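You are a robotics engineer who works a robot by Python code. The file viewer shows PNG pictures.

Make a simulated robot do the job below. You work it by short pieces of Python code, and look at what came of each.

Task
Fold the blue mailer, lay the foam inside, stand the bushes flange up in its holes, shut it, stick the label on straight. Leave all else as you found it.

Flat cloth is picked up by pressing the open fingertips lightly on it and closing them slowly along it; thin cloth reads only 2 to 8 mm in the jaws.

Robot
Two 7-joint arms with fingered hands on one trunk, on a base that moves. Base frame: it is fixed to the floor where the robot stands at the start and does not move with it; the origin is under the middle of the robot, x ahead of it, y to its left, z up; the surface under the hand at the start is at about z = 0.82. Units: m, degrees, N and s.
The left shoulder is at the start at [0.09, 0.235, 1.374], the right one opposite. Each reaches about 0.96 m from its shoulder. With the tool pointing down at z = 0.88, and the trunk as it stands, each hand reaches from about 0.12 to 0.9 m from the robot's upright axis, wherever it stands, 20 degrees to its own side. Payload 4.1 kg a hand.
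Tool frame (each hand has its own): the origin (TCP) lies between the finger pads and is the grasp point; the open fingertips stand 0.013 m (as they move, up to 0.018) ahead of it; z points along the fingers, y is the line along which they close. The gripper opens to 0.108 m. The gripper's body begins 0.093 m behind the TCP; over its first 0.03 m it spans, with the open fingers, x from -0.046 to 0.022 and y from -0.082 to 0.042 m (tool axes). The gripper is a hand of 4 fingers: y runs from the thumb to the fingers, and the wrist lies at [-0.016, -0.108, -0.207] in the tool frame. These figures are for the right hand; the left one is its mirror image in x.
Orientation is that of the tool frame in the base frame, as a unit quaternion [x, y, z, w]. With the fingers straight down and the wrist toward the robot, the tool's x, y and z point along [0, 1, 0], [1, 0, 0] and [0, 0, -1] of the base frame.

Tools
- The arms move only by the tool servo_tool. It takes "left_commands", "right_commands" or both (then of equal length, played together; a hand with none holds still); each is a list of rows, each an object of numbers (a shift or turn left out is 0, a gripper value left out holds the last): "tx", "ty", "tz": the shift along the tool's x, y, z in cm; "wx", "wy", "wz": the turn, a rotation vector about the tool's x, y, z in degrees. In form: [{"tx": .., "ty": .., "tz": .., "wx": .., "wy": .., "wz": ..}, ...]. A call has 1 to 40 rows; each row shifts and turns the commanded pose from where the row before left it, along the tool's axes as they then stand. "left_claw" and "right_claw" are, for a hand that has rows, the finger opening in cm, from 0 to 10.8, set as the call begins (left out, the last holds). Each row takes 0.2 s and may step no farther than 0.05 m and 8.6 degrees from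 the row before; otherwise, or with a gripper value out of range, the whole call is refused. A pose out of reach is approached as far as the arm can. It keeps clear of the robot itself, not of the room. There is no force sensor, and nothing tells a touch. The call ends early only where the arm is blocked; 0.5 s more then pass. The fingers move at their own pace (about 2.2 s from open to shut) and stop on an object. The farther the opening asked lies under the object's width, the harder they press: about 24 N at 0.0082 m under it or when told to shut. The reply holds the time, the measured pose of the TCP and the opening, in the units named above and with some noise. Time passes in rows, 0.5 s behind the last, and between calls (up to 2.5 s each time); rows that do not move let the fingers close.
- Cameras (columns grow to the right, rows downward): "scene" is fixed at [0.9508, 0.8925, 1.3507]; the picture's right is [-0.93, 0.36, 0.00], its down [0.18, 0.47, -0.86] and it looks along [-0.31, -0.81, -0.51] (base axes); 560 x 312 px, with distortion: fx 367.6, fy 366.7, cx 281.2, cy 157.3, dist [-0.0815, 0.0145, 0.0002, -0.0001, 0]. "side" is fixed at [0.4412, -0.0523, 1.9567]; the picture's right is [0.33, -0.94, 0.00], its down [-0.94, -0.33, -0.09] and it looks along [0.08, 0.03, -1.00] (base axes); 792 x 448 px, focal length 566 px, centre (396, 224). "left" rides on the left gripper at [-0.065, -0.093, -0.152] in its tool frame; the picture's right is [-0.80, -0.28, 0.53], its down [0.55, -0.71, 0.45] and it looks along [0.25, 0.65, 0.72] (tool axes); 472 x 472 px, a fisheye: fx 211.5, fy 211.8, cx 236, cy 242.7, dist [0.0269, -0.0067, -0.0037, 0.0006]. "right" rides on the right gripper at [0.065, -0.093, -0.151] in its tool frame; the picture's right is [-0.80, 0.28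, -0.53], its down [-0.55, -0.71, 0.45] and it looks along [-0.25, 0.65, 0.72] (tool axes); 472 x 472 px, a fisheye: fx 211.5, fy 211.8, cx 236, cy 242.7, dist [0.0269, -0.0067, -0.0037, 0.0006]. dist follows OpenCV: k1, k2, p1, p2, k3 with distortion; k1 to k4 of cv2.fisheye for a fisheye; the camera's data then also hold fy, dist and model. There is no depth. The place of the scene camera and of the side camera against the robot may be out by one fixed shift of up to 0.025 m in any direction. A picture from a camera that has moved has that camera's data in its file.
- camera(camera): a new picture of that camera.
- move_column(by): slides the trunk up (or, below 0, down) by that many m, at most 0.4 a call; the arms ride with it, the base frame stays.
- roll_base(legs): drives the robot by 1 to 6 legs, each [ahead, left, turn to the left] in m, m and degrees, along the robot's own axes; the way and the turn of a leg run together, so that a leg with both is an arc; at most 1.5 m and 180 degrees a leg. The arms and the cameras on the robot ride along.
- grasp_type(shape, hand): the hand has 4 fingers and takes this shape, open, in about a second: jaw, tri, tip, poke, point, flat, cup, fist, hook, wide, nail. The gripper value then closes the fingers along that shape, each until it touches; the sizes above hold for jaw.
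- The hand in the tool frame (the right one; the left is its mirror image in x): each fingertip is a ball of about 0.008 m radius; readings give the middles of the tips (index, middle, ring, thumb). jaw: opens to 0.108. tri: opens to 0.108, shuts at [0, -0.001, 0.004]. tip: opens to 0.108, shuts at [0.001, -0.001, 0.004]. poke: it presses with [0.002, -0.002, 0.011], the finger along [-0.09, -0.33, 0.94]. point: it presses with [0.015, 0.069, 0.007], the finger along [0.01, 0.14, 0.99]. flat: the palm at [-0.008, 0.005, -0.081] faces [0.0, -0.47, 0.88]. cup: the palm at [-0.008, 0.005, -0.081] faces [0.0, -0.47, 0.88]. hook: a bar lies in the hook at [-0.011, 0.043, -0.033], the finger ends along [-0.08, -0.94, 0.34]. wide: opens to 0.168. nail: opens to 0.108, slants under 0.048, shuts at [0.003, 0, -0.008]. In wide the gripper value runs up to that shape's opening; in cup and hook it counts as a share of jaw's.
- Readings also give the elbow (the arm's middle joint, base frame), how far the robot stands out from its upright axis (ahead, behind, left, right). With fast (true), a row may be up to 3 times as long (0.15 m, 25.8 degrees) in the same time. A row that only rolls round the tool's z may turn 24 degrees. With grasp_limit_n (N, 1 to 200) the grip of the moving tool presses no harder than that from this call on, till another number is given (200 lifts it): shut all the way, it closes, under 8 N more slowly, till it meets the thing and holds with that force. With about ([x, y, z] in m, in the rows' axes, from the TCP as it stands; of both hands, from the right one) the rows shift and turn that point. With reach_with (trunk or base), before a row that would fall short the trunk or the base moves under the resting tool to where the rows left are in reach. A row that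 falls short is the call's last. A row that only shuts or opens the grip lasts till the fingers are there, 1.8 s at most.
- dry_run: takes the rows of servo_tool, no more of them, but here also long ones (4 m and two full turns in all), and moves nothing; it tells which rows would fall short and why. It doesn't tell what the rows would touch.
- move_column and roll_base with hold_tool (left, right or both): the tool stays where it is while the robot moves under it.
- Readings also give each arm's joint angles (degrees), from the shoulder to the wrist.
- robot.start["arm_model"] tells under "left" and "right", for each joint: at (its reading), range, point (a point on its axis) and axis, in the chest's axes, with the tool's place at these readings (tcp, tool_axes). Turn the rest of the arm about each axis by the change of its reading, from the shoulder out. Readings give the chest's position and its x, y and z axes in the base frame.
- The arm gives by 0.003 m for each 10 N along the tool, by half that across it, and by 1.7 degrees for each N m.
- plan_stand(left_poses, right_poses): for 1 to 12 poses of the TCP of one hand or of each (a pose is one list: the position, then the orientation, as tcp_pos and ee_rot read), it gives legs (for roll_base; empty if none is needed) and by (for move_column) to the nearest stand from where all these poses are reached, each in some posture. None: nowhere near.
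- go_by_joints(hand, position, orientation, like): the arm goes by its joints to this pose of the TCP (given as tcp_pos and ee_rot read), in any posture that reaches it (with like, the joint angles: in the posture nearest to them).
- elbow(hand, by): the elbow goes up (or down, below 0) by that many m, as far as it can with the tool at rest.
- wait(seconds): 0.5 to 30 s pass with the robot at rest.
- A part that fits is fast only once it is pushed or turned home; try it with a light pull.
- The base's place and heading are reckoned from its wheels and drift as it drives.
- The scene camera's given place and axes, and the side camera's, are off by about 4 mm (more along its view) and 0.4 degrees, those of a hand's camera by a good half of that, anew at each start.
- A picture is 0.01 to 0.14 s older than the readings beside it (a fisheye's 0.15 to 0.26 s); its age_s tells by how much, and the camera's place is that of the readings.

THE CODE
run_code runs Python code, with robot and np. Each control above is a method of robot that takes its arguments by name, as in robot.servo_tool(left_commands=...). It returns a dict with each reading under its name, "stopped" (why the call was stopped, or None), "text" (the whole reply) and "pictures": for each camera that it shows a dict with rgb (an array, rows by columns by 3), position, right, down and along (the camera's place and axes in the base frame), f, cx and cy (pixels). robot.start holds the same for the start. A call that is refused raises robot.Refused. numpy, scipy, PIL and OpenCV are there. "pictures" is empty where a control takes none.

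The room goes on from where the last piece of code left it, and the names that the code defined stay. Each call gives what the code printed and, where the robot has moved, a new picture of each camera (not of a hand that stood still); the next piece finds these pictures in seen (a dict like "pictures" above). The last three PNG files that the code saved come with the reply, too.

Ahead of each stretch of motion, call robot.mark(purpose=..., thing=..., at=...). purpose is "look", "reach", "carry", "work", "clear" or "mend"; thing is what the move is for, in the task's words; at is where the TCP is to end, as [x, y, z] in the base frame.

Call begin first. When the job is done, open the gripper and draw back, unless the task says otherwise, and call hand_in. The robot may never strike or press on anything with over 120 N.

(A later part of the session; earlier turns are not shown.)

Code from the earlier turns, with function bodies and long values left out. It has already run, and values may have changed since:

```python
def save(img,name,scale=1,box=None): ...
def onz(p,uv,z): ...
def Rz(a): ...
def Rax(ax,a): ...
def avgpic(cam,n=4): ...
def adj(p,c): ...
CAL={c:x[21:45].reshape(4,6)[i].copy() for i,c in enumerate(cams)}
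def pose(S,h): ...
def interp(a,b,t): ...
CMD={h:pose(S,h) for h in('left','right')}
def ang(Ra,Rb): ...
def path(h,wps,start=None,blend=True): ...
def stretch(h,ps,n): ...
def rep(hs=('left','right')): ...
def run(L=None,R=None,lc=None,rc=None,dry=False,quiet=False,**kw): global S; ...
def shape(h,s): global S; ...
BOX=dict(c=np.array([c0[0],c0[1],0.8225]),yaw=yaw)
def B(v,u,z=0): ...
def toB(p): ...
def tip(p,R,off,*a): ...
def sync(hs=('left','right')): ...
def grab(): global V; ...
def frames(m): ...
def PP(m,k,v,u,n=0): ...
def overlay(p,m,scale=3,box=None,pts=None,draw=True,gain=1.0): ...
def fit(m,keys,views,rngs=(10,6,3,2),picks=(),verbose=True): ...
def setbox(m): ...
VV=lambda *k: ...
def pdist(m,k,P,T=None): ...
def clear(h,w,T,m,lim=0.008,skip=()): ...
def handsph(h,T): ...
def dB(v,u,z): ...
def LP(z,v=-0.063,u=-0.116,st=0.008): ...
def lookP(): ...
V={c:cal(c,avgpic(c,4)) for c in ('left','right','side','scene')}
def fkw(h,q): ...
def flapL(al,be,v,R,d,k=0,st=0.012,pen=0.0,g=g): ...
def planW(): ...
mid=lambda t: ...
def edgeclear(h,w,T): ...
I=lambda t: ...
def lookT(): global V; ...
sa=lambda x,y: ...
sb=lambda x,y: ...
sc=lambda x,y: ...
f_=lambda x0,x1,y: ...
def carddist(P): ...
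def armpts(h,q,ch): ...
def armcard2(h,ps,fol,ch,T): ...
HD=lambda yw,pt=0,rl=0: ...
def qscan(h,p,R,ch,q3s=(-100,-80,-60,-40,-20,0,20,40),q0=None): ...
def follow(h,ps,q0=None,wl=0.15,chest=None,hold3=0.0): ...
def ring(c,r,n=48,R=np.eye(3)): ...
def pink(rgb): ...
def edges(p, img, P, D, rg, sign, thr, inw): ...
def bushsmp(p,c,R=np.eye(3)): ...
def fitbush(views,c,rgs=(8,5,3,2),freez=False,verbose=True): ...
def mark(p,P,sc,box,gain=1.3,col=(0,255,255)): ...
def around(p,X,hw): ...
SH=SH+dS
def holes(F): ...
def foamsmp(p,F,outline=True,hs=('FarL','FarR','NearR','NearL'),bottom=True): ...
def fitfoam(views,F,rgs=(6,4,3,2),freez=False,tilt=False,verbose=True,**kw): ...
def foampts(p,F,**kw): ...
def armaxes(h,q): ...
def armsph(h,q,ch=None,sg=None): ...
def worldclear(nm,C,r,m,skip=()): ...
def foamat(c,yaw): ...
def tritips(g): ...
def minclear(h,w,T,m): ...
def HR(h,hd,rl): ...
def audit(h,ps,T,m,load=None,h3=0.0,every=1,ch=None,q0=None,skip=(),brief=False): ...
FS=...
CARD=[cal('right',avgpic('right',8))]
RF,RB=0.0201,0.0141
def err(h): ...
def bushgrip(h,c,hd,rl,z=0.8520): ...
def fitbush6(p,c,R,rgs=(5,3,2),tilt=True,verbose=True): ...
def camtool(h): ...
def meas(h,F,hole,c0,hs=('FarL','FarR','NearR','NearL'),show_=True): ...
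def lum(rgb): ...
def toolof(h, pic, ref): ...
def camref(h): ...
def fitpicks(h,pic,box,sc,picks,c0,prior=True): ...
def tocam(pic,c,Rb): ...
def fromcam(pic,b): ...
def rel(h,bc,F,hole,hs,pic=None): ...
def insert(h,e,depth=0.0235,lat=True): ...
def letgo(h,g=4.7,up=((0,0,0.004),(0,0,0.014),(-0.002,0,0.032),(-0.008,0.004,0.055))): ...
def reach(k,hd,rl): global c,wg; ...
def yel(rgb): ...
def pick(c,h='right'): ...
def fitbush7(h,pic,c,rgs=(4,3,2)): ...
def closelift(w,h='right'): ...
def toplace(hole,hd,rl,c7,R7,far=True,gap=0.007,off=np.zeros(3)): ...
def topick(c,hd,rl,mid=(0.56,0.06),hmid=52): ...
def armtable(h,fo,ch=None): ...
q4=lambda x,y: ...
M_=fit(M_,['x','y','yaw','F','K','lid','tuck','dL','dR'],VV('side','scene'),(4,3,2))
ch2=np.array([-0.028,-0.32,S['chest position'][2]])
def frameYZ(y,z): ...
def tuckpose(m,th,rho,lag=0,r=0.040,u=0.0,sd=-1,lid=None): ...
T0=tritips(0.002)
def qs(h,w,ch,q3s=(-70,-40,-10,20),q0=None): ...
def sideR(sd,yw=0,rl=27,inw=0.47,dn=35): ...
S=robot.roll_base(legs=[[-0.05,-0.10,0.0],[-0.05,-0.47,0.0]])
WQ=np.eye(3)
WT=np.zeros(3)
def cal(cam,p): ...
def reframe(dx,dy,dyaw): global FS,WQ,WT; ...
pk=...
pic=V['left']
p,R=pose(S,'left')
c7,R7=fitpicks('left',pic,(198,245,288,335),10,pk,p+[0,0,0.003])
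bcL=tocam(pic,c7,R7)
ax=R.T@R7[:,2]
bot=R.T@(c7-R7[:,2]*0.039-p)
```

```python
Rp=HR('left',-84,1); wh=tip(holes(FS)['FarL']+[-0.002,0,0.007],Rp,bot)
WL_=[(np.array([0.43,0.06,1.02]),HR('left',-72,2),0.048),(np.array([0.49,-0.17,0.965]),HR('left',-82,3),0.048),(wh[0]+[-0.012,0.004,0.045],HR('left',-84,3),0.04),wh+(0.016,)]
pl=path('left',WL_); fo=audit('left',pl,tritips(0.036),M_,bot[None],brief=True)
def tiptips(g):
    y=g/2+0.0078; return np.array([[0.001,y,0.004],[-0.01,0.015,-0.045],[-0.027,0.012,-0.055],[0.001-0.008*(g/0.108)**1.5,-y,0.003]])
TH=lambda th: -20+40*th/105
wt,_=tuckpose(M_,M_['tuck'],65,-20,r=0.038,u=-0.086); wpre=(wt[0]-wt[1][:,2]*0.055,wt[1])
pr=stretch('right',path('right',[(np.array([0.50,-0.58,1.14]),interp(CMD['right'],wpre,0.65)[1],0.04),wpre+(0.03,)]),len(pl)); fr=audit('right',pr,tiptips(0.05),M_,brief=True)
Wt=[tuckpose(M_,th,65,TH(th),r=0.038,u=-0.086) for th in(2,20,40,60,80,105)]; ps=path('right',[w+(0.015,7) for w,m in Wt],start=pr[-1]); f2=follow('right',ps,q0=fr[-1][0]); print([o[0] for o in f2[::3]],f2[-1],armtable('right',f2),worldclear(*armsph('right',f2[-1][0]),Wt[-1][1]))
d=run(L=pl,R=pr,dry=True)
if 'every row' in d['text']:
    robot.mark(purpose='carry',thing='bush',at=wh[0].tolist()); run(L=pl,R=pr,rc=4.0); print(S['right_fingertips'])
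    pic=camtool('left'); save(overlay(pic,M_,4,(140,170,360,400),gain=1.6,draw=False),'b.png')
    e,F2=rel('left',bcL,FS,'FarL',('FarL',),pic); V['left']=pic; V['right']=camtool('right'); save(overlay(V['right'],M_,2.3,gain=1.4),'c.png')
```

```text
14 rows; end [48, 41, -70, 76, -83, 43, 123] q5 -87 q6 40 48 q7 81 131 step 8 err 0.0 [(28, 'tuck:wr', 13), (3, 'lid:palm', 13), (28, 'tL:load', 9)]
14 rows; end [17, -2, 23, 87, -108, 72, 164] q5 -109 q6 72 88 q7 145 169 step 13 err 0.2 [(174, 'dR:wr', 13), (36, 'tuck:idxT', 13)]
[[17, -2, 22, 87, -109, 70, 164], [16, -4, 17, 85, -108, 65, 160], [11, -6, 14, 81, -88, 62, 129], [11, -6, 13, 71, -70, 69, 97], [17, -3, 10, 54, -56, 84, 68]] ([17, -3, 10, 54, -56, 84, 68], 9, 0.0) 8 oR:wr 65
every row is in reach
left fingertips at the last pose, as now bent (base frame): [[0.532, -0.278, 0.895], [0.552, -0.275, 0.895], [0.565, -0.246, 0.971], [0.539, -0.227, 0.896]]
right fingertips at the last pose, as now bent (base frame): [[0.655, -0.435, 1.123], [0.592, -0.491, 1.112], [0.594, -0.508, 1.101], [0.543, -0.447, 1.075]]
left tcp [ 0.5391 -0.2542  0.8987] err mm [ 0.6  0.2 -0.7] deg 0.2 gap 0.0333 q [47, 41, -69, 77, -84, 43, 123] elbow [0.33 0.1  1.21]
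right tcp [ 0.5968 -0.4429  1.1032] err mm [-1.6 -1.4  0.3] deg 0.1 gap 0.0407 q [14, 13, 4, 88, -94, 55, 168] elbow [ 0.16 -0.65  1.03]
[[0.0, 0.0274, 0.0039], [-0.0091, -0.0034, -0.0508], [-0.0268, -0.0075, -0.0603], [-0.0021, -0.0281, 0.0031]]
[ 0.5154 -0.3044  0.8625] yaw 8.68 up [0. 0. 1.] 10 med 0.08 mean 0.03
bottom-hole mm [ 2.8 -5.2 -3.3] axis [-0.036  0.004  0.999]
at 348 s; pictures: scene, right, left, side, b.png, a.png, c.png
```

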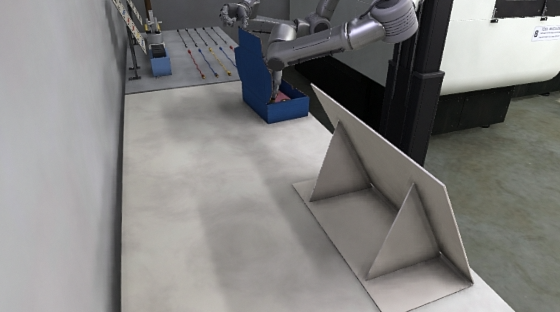

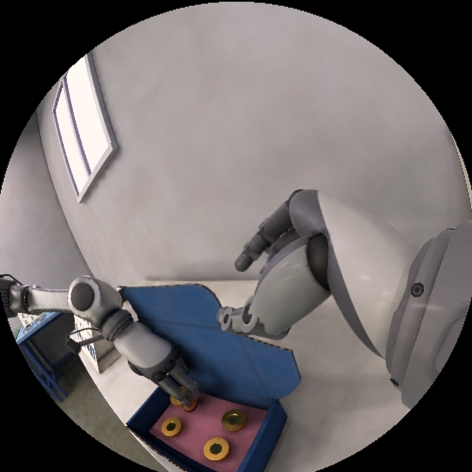

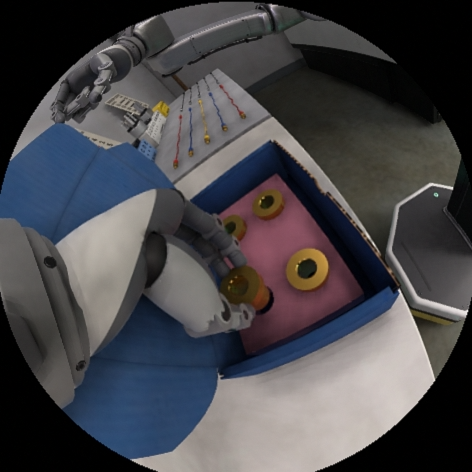

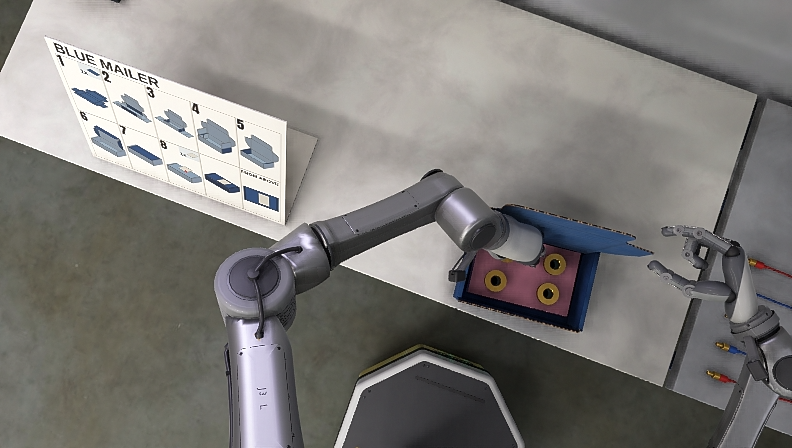

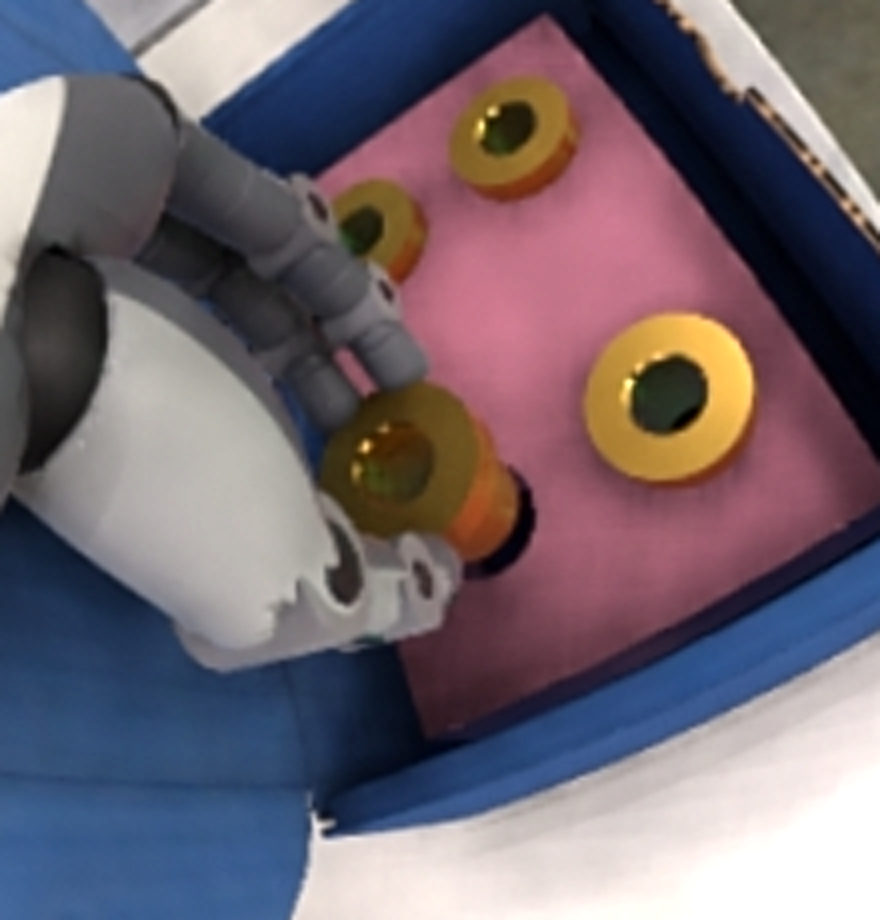

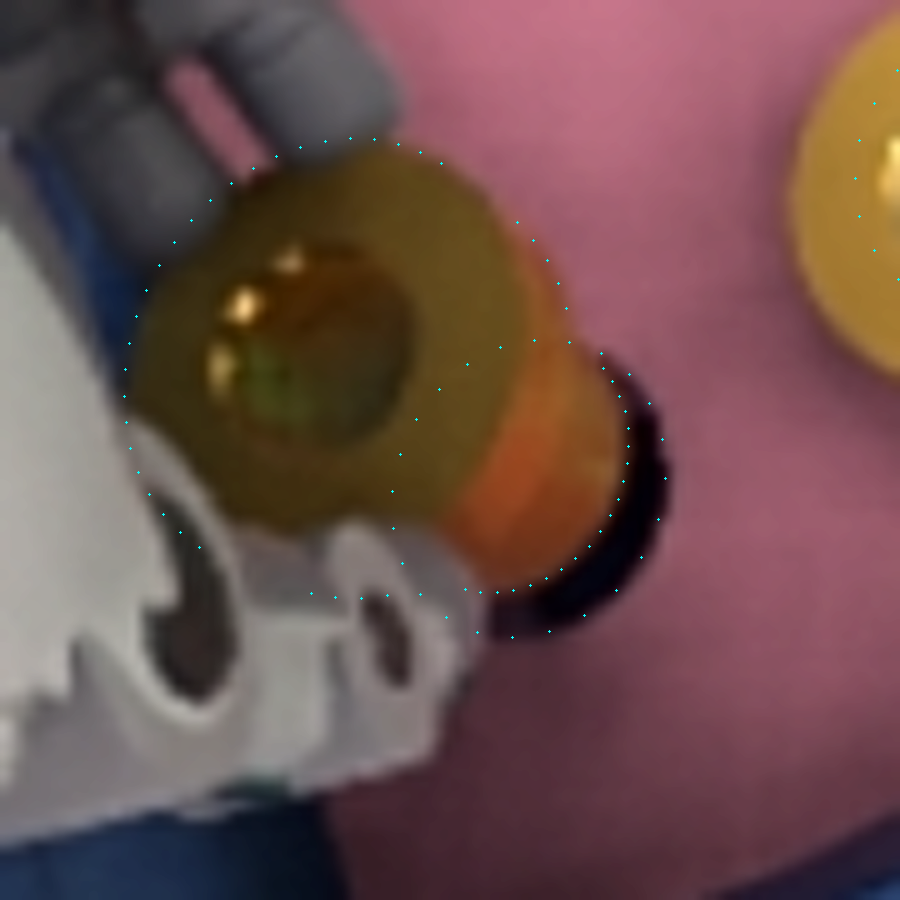

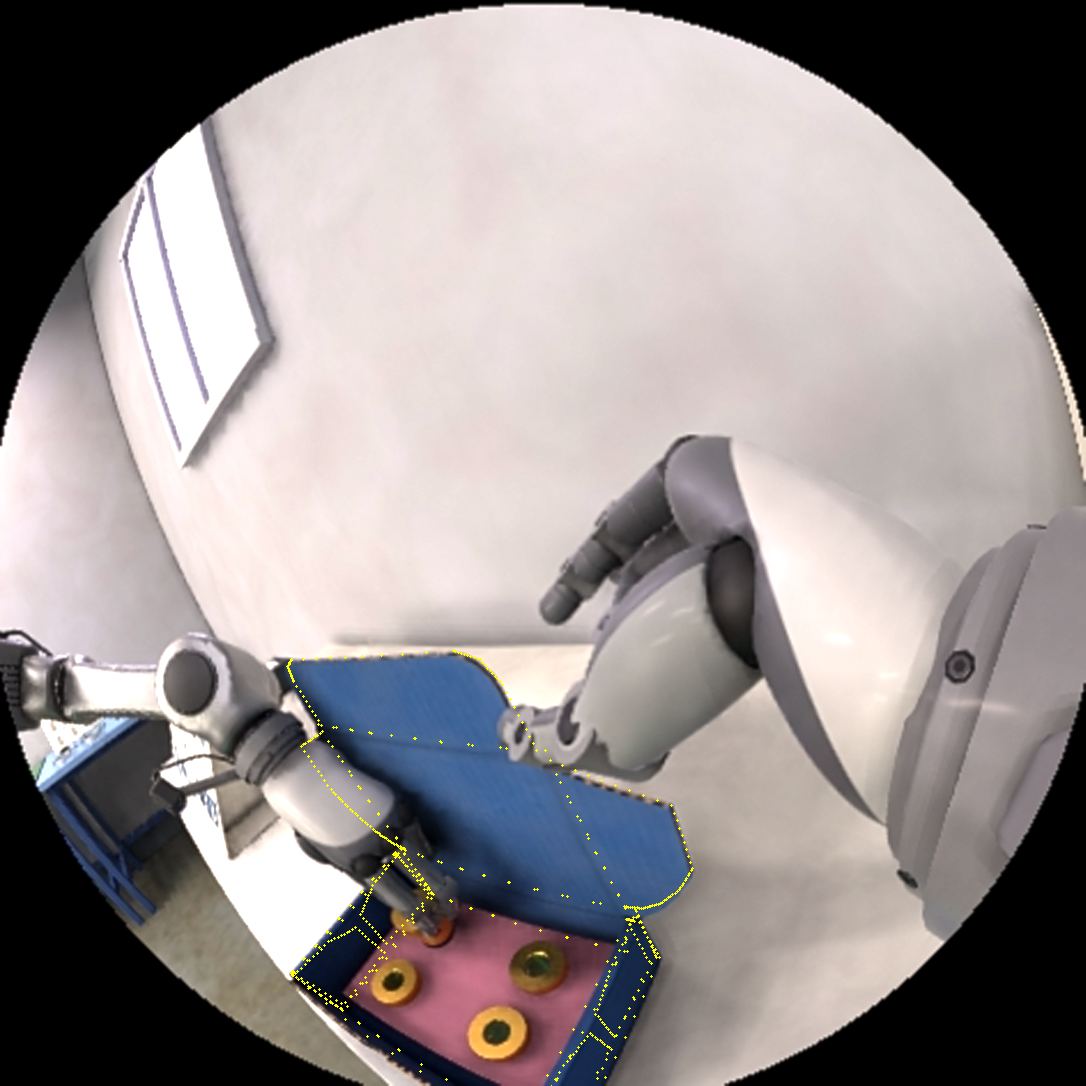

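```python
q4=lambda x,y:((x+.5)/4-.5+140,(y+.5)/4-.5+170)
for z in(0.851,0.854,0.857,0.860):
    Fz=dict(FS); Fz['c']=FS['c'].copy(); Fz['c'][2]=z; Fz=fitfoam([pic],Fz,(6,4,3,2),outline=False,hs=('FarL',),verbose=False); h0=holes(Fz)['FarL']; c_,Rb=fromcam(pic,bcL)
    a=onz(pic,q4(668,397),z+0.0115); b=onz(pic,q4(510,131),z+0.0115); k1=onz(pic,q4(545,14),z); k2=onz(pic,q4(427,738),z)
    print(z,np.round((c_-Rb[:,2]*0.039-h0)*1e3,1),np.round(h0,4),'FarL-NearL %.4f (0.0576)  FarL-NearR %.4f (0.1189) NL-NR %.4f (0.104) diag %.4f (0.2363)'%(np.linalg.norm((a-h0)[:2]),np.linalg.norm((b-h0)[:2]),np.linalg.norm(a-b),np.linalg.norm(k1-k2)), np.round(a+(a-b)@np.array([[0,-1,0],[1,0,0],[0,0,0]])*0.0576/0.104,4))
print(holes(FS)['FarL'])
```

```text
0.851 [-0.9 -1.   8.2] [ 0.5397 -0.2529  0.851 ] FarL-NearL 0.0593 (0.0576)  FarL-NearR 0.1177 (0.1189) NL-NR 0.1042 (0.104) diag 0.2382 (0.2363) [ 0.538  -0.2505  0.8625]
0.854 [ 0.1 -2.1  5.2] [ 0.5387 -0.2518  0.854 ] FarL-NearL 0.0586 (0.0576)  FarL-NearR 0.1156 (0.1189) NL-NR 0.1025 (0.104) diag 0.2346 (0.2363) [ 0.5367 -0.2492  0.8655]
0.857 [ 1.  -3.2  2.2] [ 0.5378 -0.2507  0.857 ] FarL-NearL 0.0580 (0.0576)  FarL-NearR 0.1136 (0.1189) NL-NR 0.1008 (0.104) diag 0.2310 (0.2363) [ 0.5355 -0.2479  0.8685]
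0.86 [ 2.1 -4.3 -0.8] [ 0.5367 -0.2496  0.86  ] FarL-NearL 0.0572 (0.0576)  FarL-NearR 0.1116 (0.1189) NL-NR 0.0991 (0.104) diag 0.2274 (0.2363) [ 0.5343 -0.2465  0.8715]
[ 0.54273575 -0.25457972  0.854     ]
at 348 s; pictures: none, as the robot has not moved
```

```python
dz=insert('left',np.array([-0.0009,-0.0014,0.0072]),depth=0.023)
if dz<0.005: letgo('left',4.6,up=((0,0,0.004),(-0.001,0,0.014),(-0.004,0.002,0.032),(-0.012,0.006,0.058),(-0.025,0.02,0.088)))
grab(); save(overlay(V['left'],M_,4,(140,170,360,400),gain=1.6,draw=False),'a.png'); save(overlay(V['right'],M_,6,(120,350,310,472),gain=1.6,draw=False),'b.png')
```

```text
left tcp [ 0.5406 -0.2528  0.8691] err mm [ 1.2  0.2 -0.1] deg 0.2 gap 0.0335 q [45, 39, -69, 73, -83, 42, 119] elbow [0.33 0.09 1.19]
short by mm 0.6
left tcp [ 0.5161 -0.2325  0.9559] err mm [ 1.7  0.5 -1.3] deg 0.3 gap 0.0448 q [49, 49, -68, 89, -86, 45, 131] elbow [0.33 0.14 1.24]
at 353 s; pictures: scene, left, side, a.png, b.png
```

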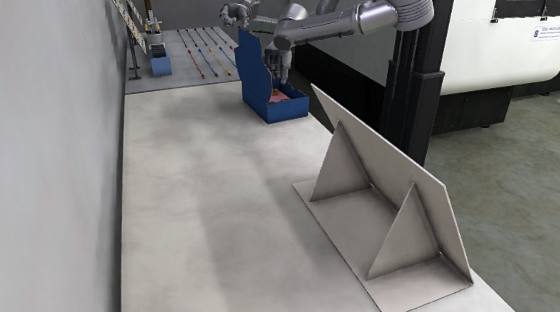

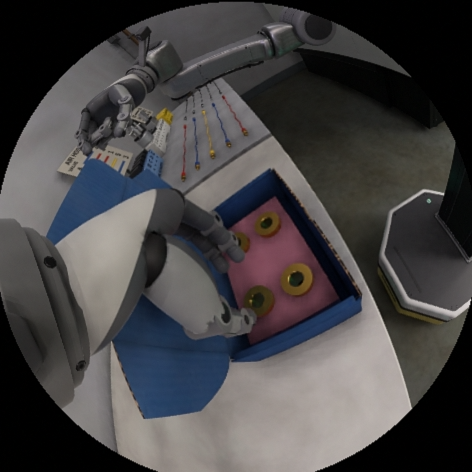

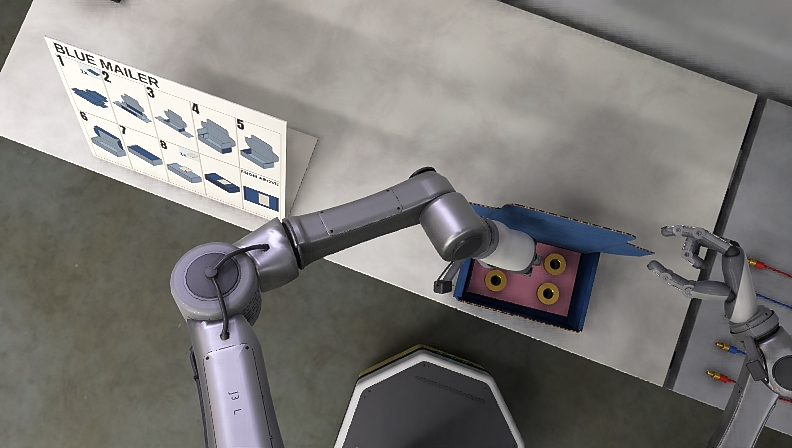

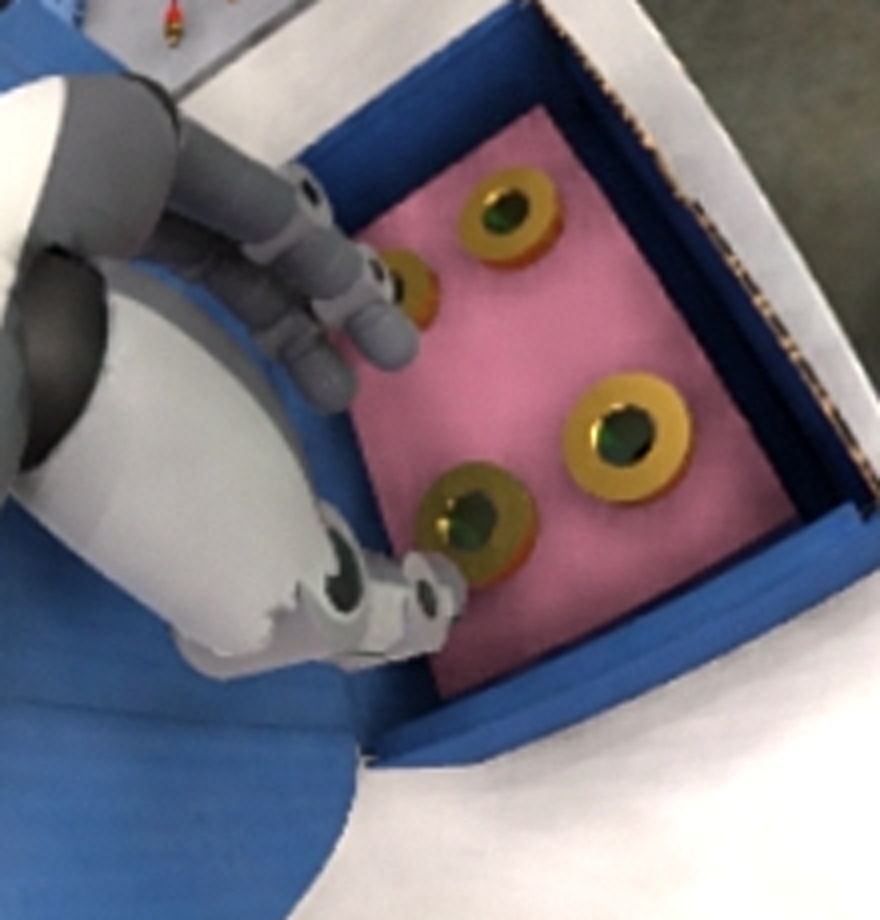

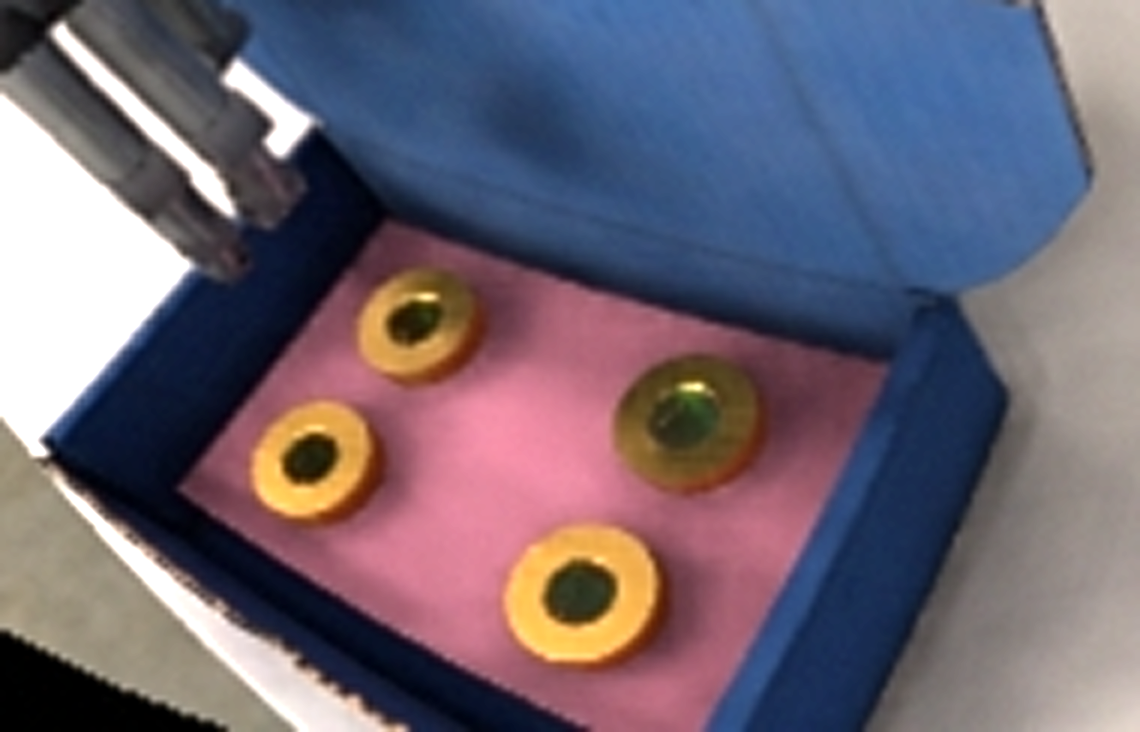

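```python
grab(); V['left']=camtool('left'); V['right']=camtool('right'); V['side']=cal('side',avgpic('side',4))
ms=[fit(M_,['x','y','yaw'],VV(*v),(5,3,2)) for v in(('side','scene'),('left',),('right',))]
mr=fit(M_,['x','y','z','yaw'],VV('right'),(4,3,2)); ml=fit(M_,['x','y','z','yaw'],VV('left'),(4,3,2)); mb=fit(M_,['x','y','z','yaw','K','lid','tuck'],VV('left','right'),(4,3,2))
save(overlay(V['right'],M_,4.5,(110,270,320,472),gain=1.6),'a.png'); save(overlay(V['left'],M_,3.2,(50,140,380,430),gain=1.6),'b.png')
```

```text
{'x': 0.5114, 'y': -0.3087, 'yaw': 3.9} n [248, 297] med 0.5
{'x': 0.5089, 'y': -0.3073, 'yaw': 4.1} n [203] med 0.52
{'x': 0.5099, 'y': -0.3102, 'yaw': 3.7} n [172] med 0.61
{'x': 0.5106, 'y': -0.3096, 'z': 0.8209, 'yaw': 3.9} n [170] med 0.35
{'x': 0.5088, 'y': -0.3074, 'z': 0.8222, 'yaw': 4.0} n [200] med 0.48
{'x': 0.5091, 'y': -0.3082, 'z': 0.8214, 'yaw': 3.9, 'K': 84.3, 'lid': 4.2, 'tuck': 1.5} n [197, 164] med 0.71
at 353 s; pictures: a.png, b.png
```

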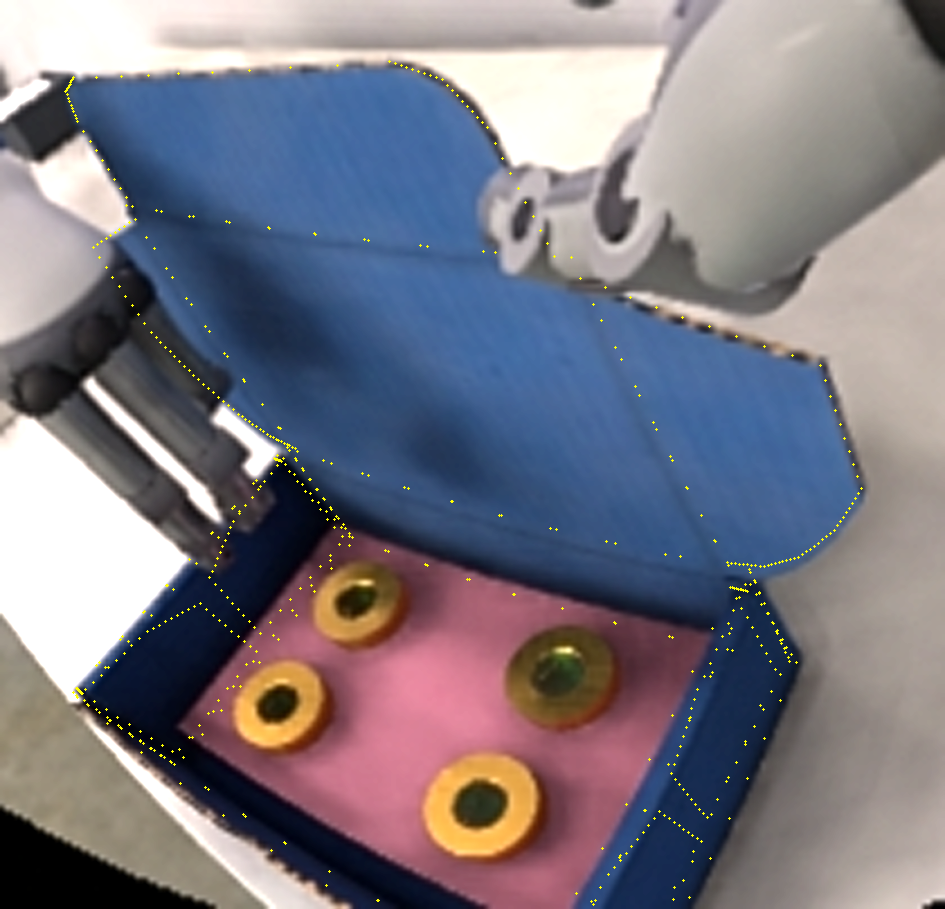

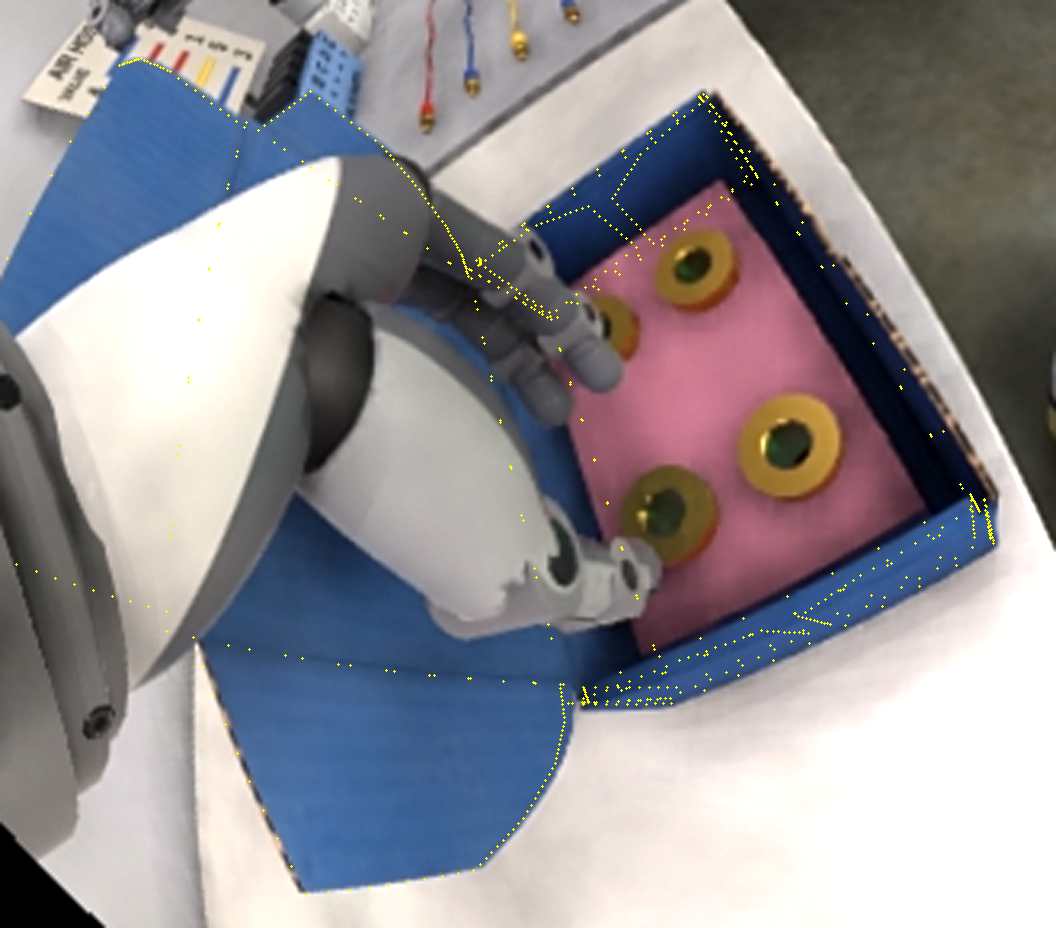

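```python
import inspect
grab()
a=overlay(V['side'],M_,3,around(V['side'],B(0.03,0,0.1),150)); save(a,'a.png')
b=np.hstack([overlay(V['left'],M_,2),overlay(V['right'],M_,2)]); save(b,'b.png')
save(overlay(V['scene'],M_,2,draw=False),'c.png')
rep(); print(BOX)
```

```text
left tcp [ 0.5161 -0.2325  0.9559] err mm [ 1.7  0.5 -1.3] deg 0.3 gap 0.0448 q [49, 49, -68, 89, -86, 45, 131] elbow [0.33 0.14 1.24]
right tcp [ 0.5969 -0.4417  1.1026] err mm [-1.5 -0.2 -0.3] deg 0.1 gap 0.0407 q [14, 13, 4, 88, -94, 55, 168] elbow [ 0.17 -0.65  1.04]
{'c': array([ 0.5107, -0.3085,  0.8235]), 'yaw': np.float64(4.135698394619835)}
at 353 s; pictures: a.png, b.png, c.png
```

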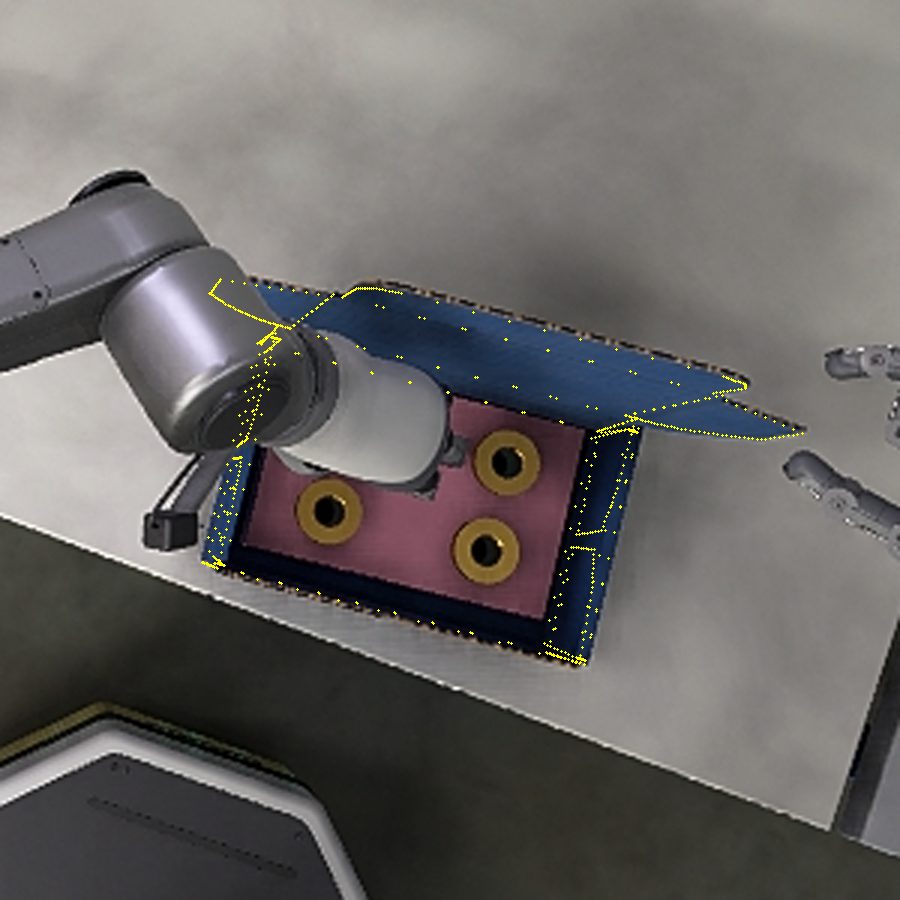

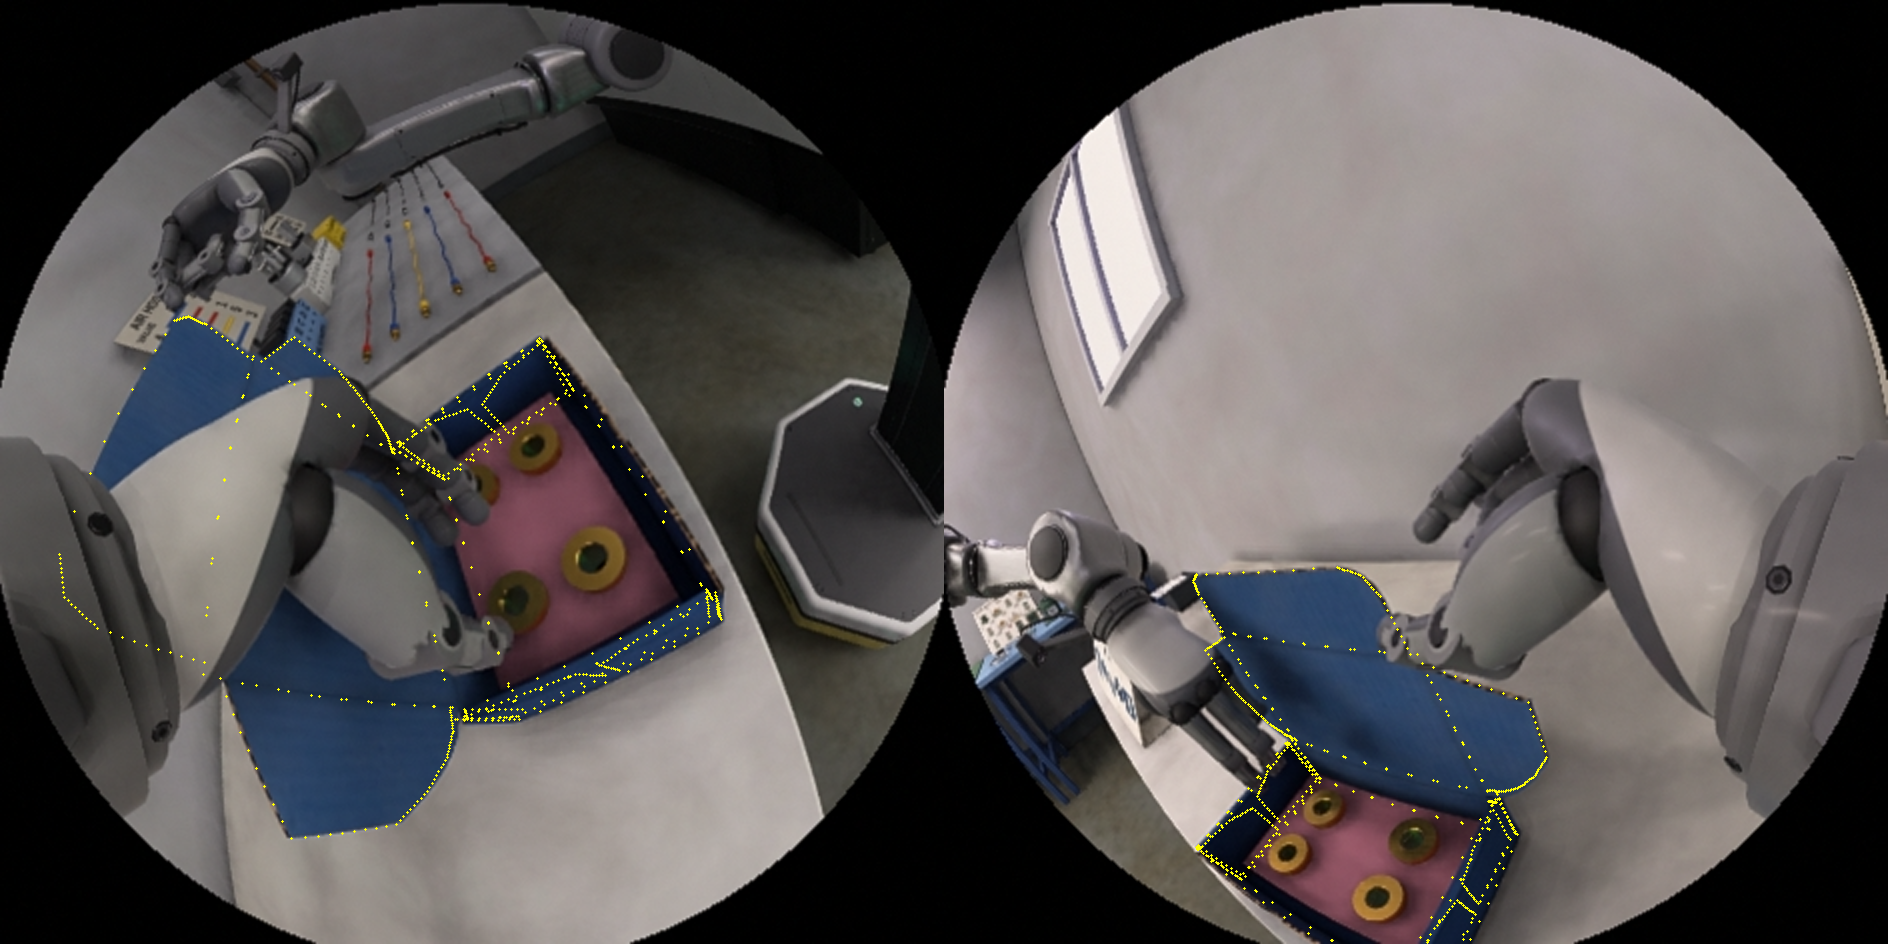

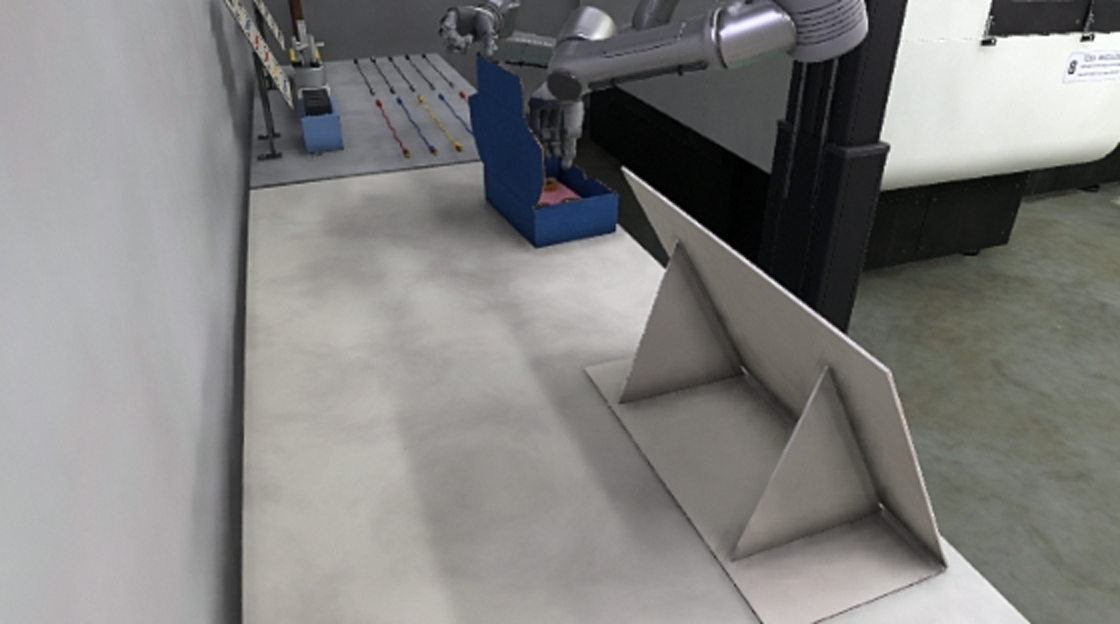

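```python
m=fit(M_,['x','y','yaw','K','lid','tuck','dL','dR'],[V['left'],V['right']],rngs=(4,3,2))
m2=fit(M_,['x','y','yaw','K','lid','tuck','dL','dR'],[V['right']],rngs=(4,3,2))
m3=fit(M_,['x','y','yaw','K','lid','tuck','dL','dR'],[V['left'],V['right'],V['side'],V['scene']],rngs=(4,3,2))
for mm in (M_,m,m2,m3): print(np.round(PP(mm,'tuck',0.334,-0.086),4),np.round(PP(mm,'tuck',0.296,-0.086),4))
print(S['right_fingertips'],S['left_fingertips'])
Wt=[tuckpose(M_,th,65,TH(th),r=0.038,u=-0.086) for th in np.linspace(2,105,12)]
fo=follow('right',[w for w,_ in Wt])
for (w,mm),o in zip(Wt,fo):
    nm,C,r=handsph('right',tiptips(0.003))
    print(round(mm['tuck']),np.round(w[0],3),o,armtable('right',[o]),worldclear(nm,C@w[1].T+w[0],r,mm,('tuck',)),worldclear(*armsph('right',o[0]),mm))
```

```text
{'x': 0.5091, 'y': -0.3081, 'yaw': 3.8, 'K': 80.7, 'lid': 9.4, 'tuck': 0.7, 'dL': 8.2, 'dR': 4.9} n [200, 166] med 0.73
{'x': 0.5121, 'y': -0.3107, 'yaw': 4.5, 'K': 87.8, 'lid': 0.1, 'tuck': 4.3, 'dL': -8.2, 'dR': 6.8} n [184] med 0.26
{'x': 0.5105, 'y': -0.3081, 'yaw': 3.8, 'K': 82.6, 'lid': 6.8, 'tuck': 1.2, 'dL': 6.9, 'dR': 5.1} n [195, 173, 248, 292] med 0.74
[ 0.6031 -0.388   1.0797] [ 0.6034 -0.388   1.0417]
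[ 0.6017 -0.3881  1.0791] [ 0.6023 -0.388   1.0411]
[ 0.6017 -0.3899  1.0798] [ 0.6031 -0.3898  1.0419]
[ 0.603  -0.3881  1.0794] [ 0.6033 -0.3881  1.0414]
[[0.0, 0.0274, 0.0039], [-0.0091, -0.0034, -0.0508], [-0.0268, -0.0075, -0.0603], [-0.0021, -0.0281, 0.0031]] [[-0.0104, 0.0305, 0.0053], [0.0097, 0.0308, 0.0054], [0.027, -0.0063, -0.0601], [0.0026, -0.0307, 0.0033]]
2 [ 0.603 -0.391  1.081] ([15, 8, 1, 85, -98, 52, 167], 5, 0.0) 169 lid:thbT 28 dR:wr 124
11 [ 0.597 -0.392  1.08 ] ([13, 6, 2, 85, -93, 51, 157], 10, 0.0) 153 lid:thbT 28 dR:wr 126
21 [ 0.59  -0.392  1.079] ([12, 5, 3, 84, -89, 51, 147], 10, 0.0) 139 lid:thbT 29 dR:wr 130
30 [ 0.585 -0.393  1.076] ([11, 3, 3, 83, -83, 52, 137], 10, 0.0) 124 lid:thbT 30 dR:wr 124
39 [ 0.579 -0.393  1.073] ([10, 1, 4, 82, -78, 54, 127], 10, 0.0) 110 lid:thbT 30 oR:wr 123
49 [ 0.575 -0.393  1.069] ([10, 0, 4, 79, -74, 56, 117], 10, 0.0) 93 lid:thbT 31 tR:wr 106
58 [ 0.571 -0.394  1.064] ([10, -1, 5, 77, -69, 59, 108], 9, 0.0) 81 lid:idxT 30 oR:wr 98
68 [ 0.568 -0.394  1.058] ([10, -2, 5, 74, -65, 63, 99], 9, 0.0) 64 lid:idxT 30 oR:wr 82
77 [ 0.566 -0.394  1.052] ([11, -2, 5, 70, -60, 67, 90], 8, 0.0) 49 lid:idxT 29 oR:wr 74
86 [ 0.564 -0.394  1.046] ([12, -2, 5, 66, -57, 71, 82], 8, 0.0) 35 lid:idxT 29 tR:wr 68
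96 [ 0.564 -0.394  1.039] ([14, -1, 4, 61, -53, 76, 74], 8, 0.0) 23 lid:idxT 28 oR:wr 66
105 [ 0.565 -0.394  1.033] ([16, -1, 4, 55, -50, 81, 67], 8, 0.0) 6 lid:idxT 27 oR:wr 61
at 353 s; pictures: none, as the robot has not moved
```

```python
M_.update({k:m3[k] for k in ['x','y','yaw','K','lid','tuck','dL','dR']}); M_['y']=-0.3085; M_['K']=84.0; M_['lid']=4.8; M_['tuck']=1.5; M_['dL']=5
print(np.round(PP(M_,'tuck',0.334,-0.086),4))
BOX['yaw']=3.9
def Ltips(g): return tritips(g)
def thumbpose(m,dl,yw,g,h=0.10,r=0.045,back=0.0,lid=None,rl=27,inw=0.47,dn=35,tilt=None):
    m=dict(m); m['dL']=dl
    if lid is not None: m['lid']=lid
    P=PP(m,'dL',0.147+h,0.11+r,-0.0092-back); R=sideR(+1,yw,rl,inw,dn)
    if tilt is not None: R=Rax(dB(0,-1,0),tilt)@R
    return tip(P,R,Ltips(g)[3]*[-1,1,1]),m
gL=0.055
wW,_=thumbpose(M_,M_['dL'],35,gL,h=0.10,r=0.075,back=0.025)
print(np.round(wW[0],3),np.round(toB(wW[0]),3))
R0=CMD['left'][1]
Rm=interp((np.zeros(3),R0),(np.zeros(3),wW[1]),0.45)[1]; Rm2=interp((np.zeros(3),R0),(np.zeros(3),wW[1]),0.8)[1]
PL=path('left',[(B(-0.005,0.16,0.165),Rm,0.03,7.5),(B(0.05,0.215,0.18),Rm2,0.03,7.5),(B(0.11,0.21,0.185),wW[1],0.03,7.5),(wW[0],wW[1],0.02)])
print(ang(R0,wW[1]))
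fo=audit('left',PL,Ltips(gL),M_)
print(armtable('left',fo))
```

```text
[ 0.6028 -0.3885  1.0796]
[ 0.642 -0.108  1.008] [0.145 0.191 0.185]
93.87355012578631
0 [ 0.511 -0.219  0.963] [45, 52, -66, 91, -83, 41, 132] e0 | tuck:wr 103 | tuck:palm 26
1 [ 0.508 -0.204  0.968] [42, 55, -64, 93, -80, 36, 133] e0 | tuck:wr 128 | tuck:palm 26
2 [ 0.504 -0.19   0.973] [37, 58, -61, 95, -77, 32, 134] e0 | dL:wr 149 | tuck:palm 33
3 [ 0.501 -0.176  0.979] [33, 60, -59, 97, -73, 28, 134] e0 | dL:wr 163 | dL:rng 34
4 [ 0.498 -0.161  0.984] [28, 62, -56, 99, -69, 24, 133] e0 | dL:wr 183 | dL:rng 33
5 [ 0.497 -0.147  0.989] [23, 63, -52, 100, -65, 20, 132] e0 | card:wr 195 | dL:rng 33
6 [ 0.508 -0.134  0.992] [19, 62, -48, 99, -60, 18, 130] e0 | card:wr 183 | dL:midT 23
7 [ 0.519 -0.121  0.996] [15, 61, -45, 99, -56, 15, 129] e0 | card:wr 179 | dL:midT 13
8 [ 0.531 -0.108  0.999] [12, 60, -41, 98, -52, 13, 129] e0 | card:wr 168 | dL:midT 14
9 [ 0.542 -0.095  1.002] [9, 58, -38, 98, -49, 10, 128] e0 | card:wr 167 | dL:idxT 15
10 [ 0.561 -0.091  1.005] [8, 56, -37, 97, -46, 7, 129] e0 | card:wr 162 | dL:idxT 23
11 [ 0.584 -0.091  1.007] [9, 53, -37, 95, -43, 2, 130] e0 | card:wr 156 | dL:thbT 40
12 [ 0.607 -0.092  1.008] [11, 50, -37, 94, -40, -3, 131] e0 | card:wr 156 | dL:thbT 27
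13 [ 0.625 -0.1    1.008] [14, 49, -39, 92, -38, -3, 129] e0 | card:wr 153 | dL:thbT 22
14 [ 0.642 -0.108  1.008] [16, 48, -40, 90, -36, -4, 128] e0 | card:wr 149 | dL:thbT 28
219
at 353 s; pictures: none, as the robot has not moved
```

```python
PL=path('left',[(B(-0.012,0.165,0.165),Rm,0.03,7.5),(B(0.045,0.225,0.18),Rm2,0.03,7.5),(B(0.11,0.215,0.185),wW[1],0.03,7.5),(wW[0],wW[1],0.02)])
fo=audit('left',PL,Ltips(gL),M_,brief=True)
qL=fo[-1][0]
YW=lambda dl: 35*(1-dl/93)
seq=[thumbpose(M_,dl,YW(dl),gL) for dl in np.linspace(5,93,9)]+[thumbpose(dict(M_,dR=93),93,0,gL,lid=l,tilt=(l-5)*0.6) for l in (15,25,35,45,55,65)]
fo=follow('left',[w for w,_ in seq],q0=qL)
nm,C,r=handsph('left',Ltips(gL))
def parts(h,w,T,m,ks):
    nm,C,r=handsph(h,T); Fr=frames(m); o=[]
    for k in ks:
        d=pdist(m,k,C@w[1].T+w[0],Fr)-r-0.0012; i=d.argmin(); o.append('%s:%s %.0f'%(k,nm[i],d[i]*1e3))
    return ' | '.join(o)
for (w,mm),o in zip(seq,fo):
    mm['tuck']=52
    print(round(mm['dL']),round(mm['lid']),np.round(toB(w[0]),3),o,armtable('left',[o]),parts('left',w,Ltips(gL),mm,['lid','dL','tuck','tL']),worldclear(*armsph('left',o[0]),mm))
```

```text
15 rows; end [16, 48, -40, 90, -35, -4, 127] q5 -83 q6 -4 41 q7 127 134 step 6 err 0.0 [(103, 'tuck:wr', 0), (21, 'dL:midT', 7)]
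5 5 [0.122 0.158 0.185] ([16, 48, -44, 94, -34, -7, 126], 4, 0.0) 215 lid:thbT 37 | dL:thbT -6 | tuck:thbT 61 | tL:thbT 98 dL:wr 151
16 5 [0.114 0.156 0.186] ([16, 48, -44, 94, -33, -3, 124], 5, 0.0) 215 lid:thbT 37 | dL:thbT -2 | tuck:thbT 61 | tL:thbT 98 dL:wr 146
27 5 [0.105 0.152 0.186] ([17, 49, -44, 93, -32, 2, 122], 5, 0.0) 220 lid:thbT 37 | dL:thbT -0 | tuck:idxT 51 | tL:thbT 97 dL:wr 149
38 5 [0.096 0.147 0.186] ([17, 50, -45, 92, -31, 6, 121], 4, 0.0) 214 lid:idxT 35 | dL:thbT 0 | tuck:idxT 40 | tL:thbT 96 dL:wr 155
49 5 [0.089 0.14  0.186] ([19, 50, -46, 92, -30, 10, 120], 4, 0.0) 223 lid:idxT 23 | dL:thbT 0 | tuck:idxT 28 | tL:thbT 95 dL:wr 153
60 5 [0.082 0.131 0.186] ([20, 51, -48, 90, -29, 14, 119], 4, 0.0) 215 lid:idxT 12 | dL:thbT 0 | tuck:idxT 17 | tL:thbT 94 card:wr 149
71 5 [0.076 0.122 0.186] ([22, 51, -50, 89, -28, 18, 118], 4, 0.0) 216 lid:idxT 4 | dL:thbT -0 | tuck:idxT 8 | tL:thbT 93 card:wr 149
82 5 [0.071 0.112 0.186] ([24, 51, -52, 87, -28, 22, 117], 4, 0.0) 214 lid:idxT -2 | dL:thbT 0 | tuck:idxT 3 | tL:thbT 92 card:wr 145
93 5 [0.068 0.102 0.186] ([27, 50, -54, 85, -27, 26, 117], 4, 0.0) 218 lid:idxT -6 | dL:thbT -0 | tuck:idxT -0 | tL:thbT 91 card:wr 148
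93 15 [0.049 0.102 0.18 ] ([21, 49, -49, 88, -29, 24, 110], 7, 0.0) 205 lid:idxT -4 | dL:thbT 0 | tuck:idxT 4 | tL:thbT 82 card:wr 153
93 25 [0.032 0.102 0.171] ([16, 46, -45, 90, -31, 24, 102], 8, 0.0) 190 lid:idxT -2 | dL:thbT 0 | tuck:idxT 8 | tL:thbT 70 tuck:wr 162
93 35 [0.017 0.102 0.159] ([11, 43, -41, 91, -32, 26, 94], 8, 0.0) 173 lid:idxT -0 | dL:thbT -0 | tuck:idxT 13 | tL:thbT 56 tuck:wr 162
93 45 [0.004 0.102 0.144] ([7, 39, -37, 90, -33, 29, 85], 9, 0.0) 152 lid:idxT 1 | dL:thbT -0 | tuck:idxT 17 | tL:thbT 40 tuck:wr 160
93 55 [-0.006  0.102  0.128] ([3, 36, -34, 88, -34, 33, 76], 9, 0.0) 125 lid:idxT 3 | dL:thbT -0 | tuck:idxT 22 | tL:thbT 22 card:wr 165
93 65 [-0.013  0.102  0.111] ([1, 32, -31, 85, -34, 37, 67], 9, 0.0) 104 lid:idxT 4 | dL:thbT -0 | tuck:idxT 27 | tL:thbT 3 card:wr 157
at 353 s; pictures: none, as the robot has not moved
```

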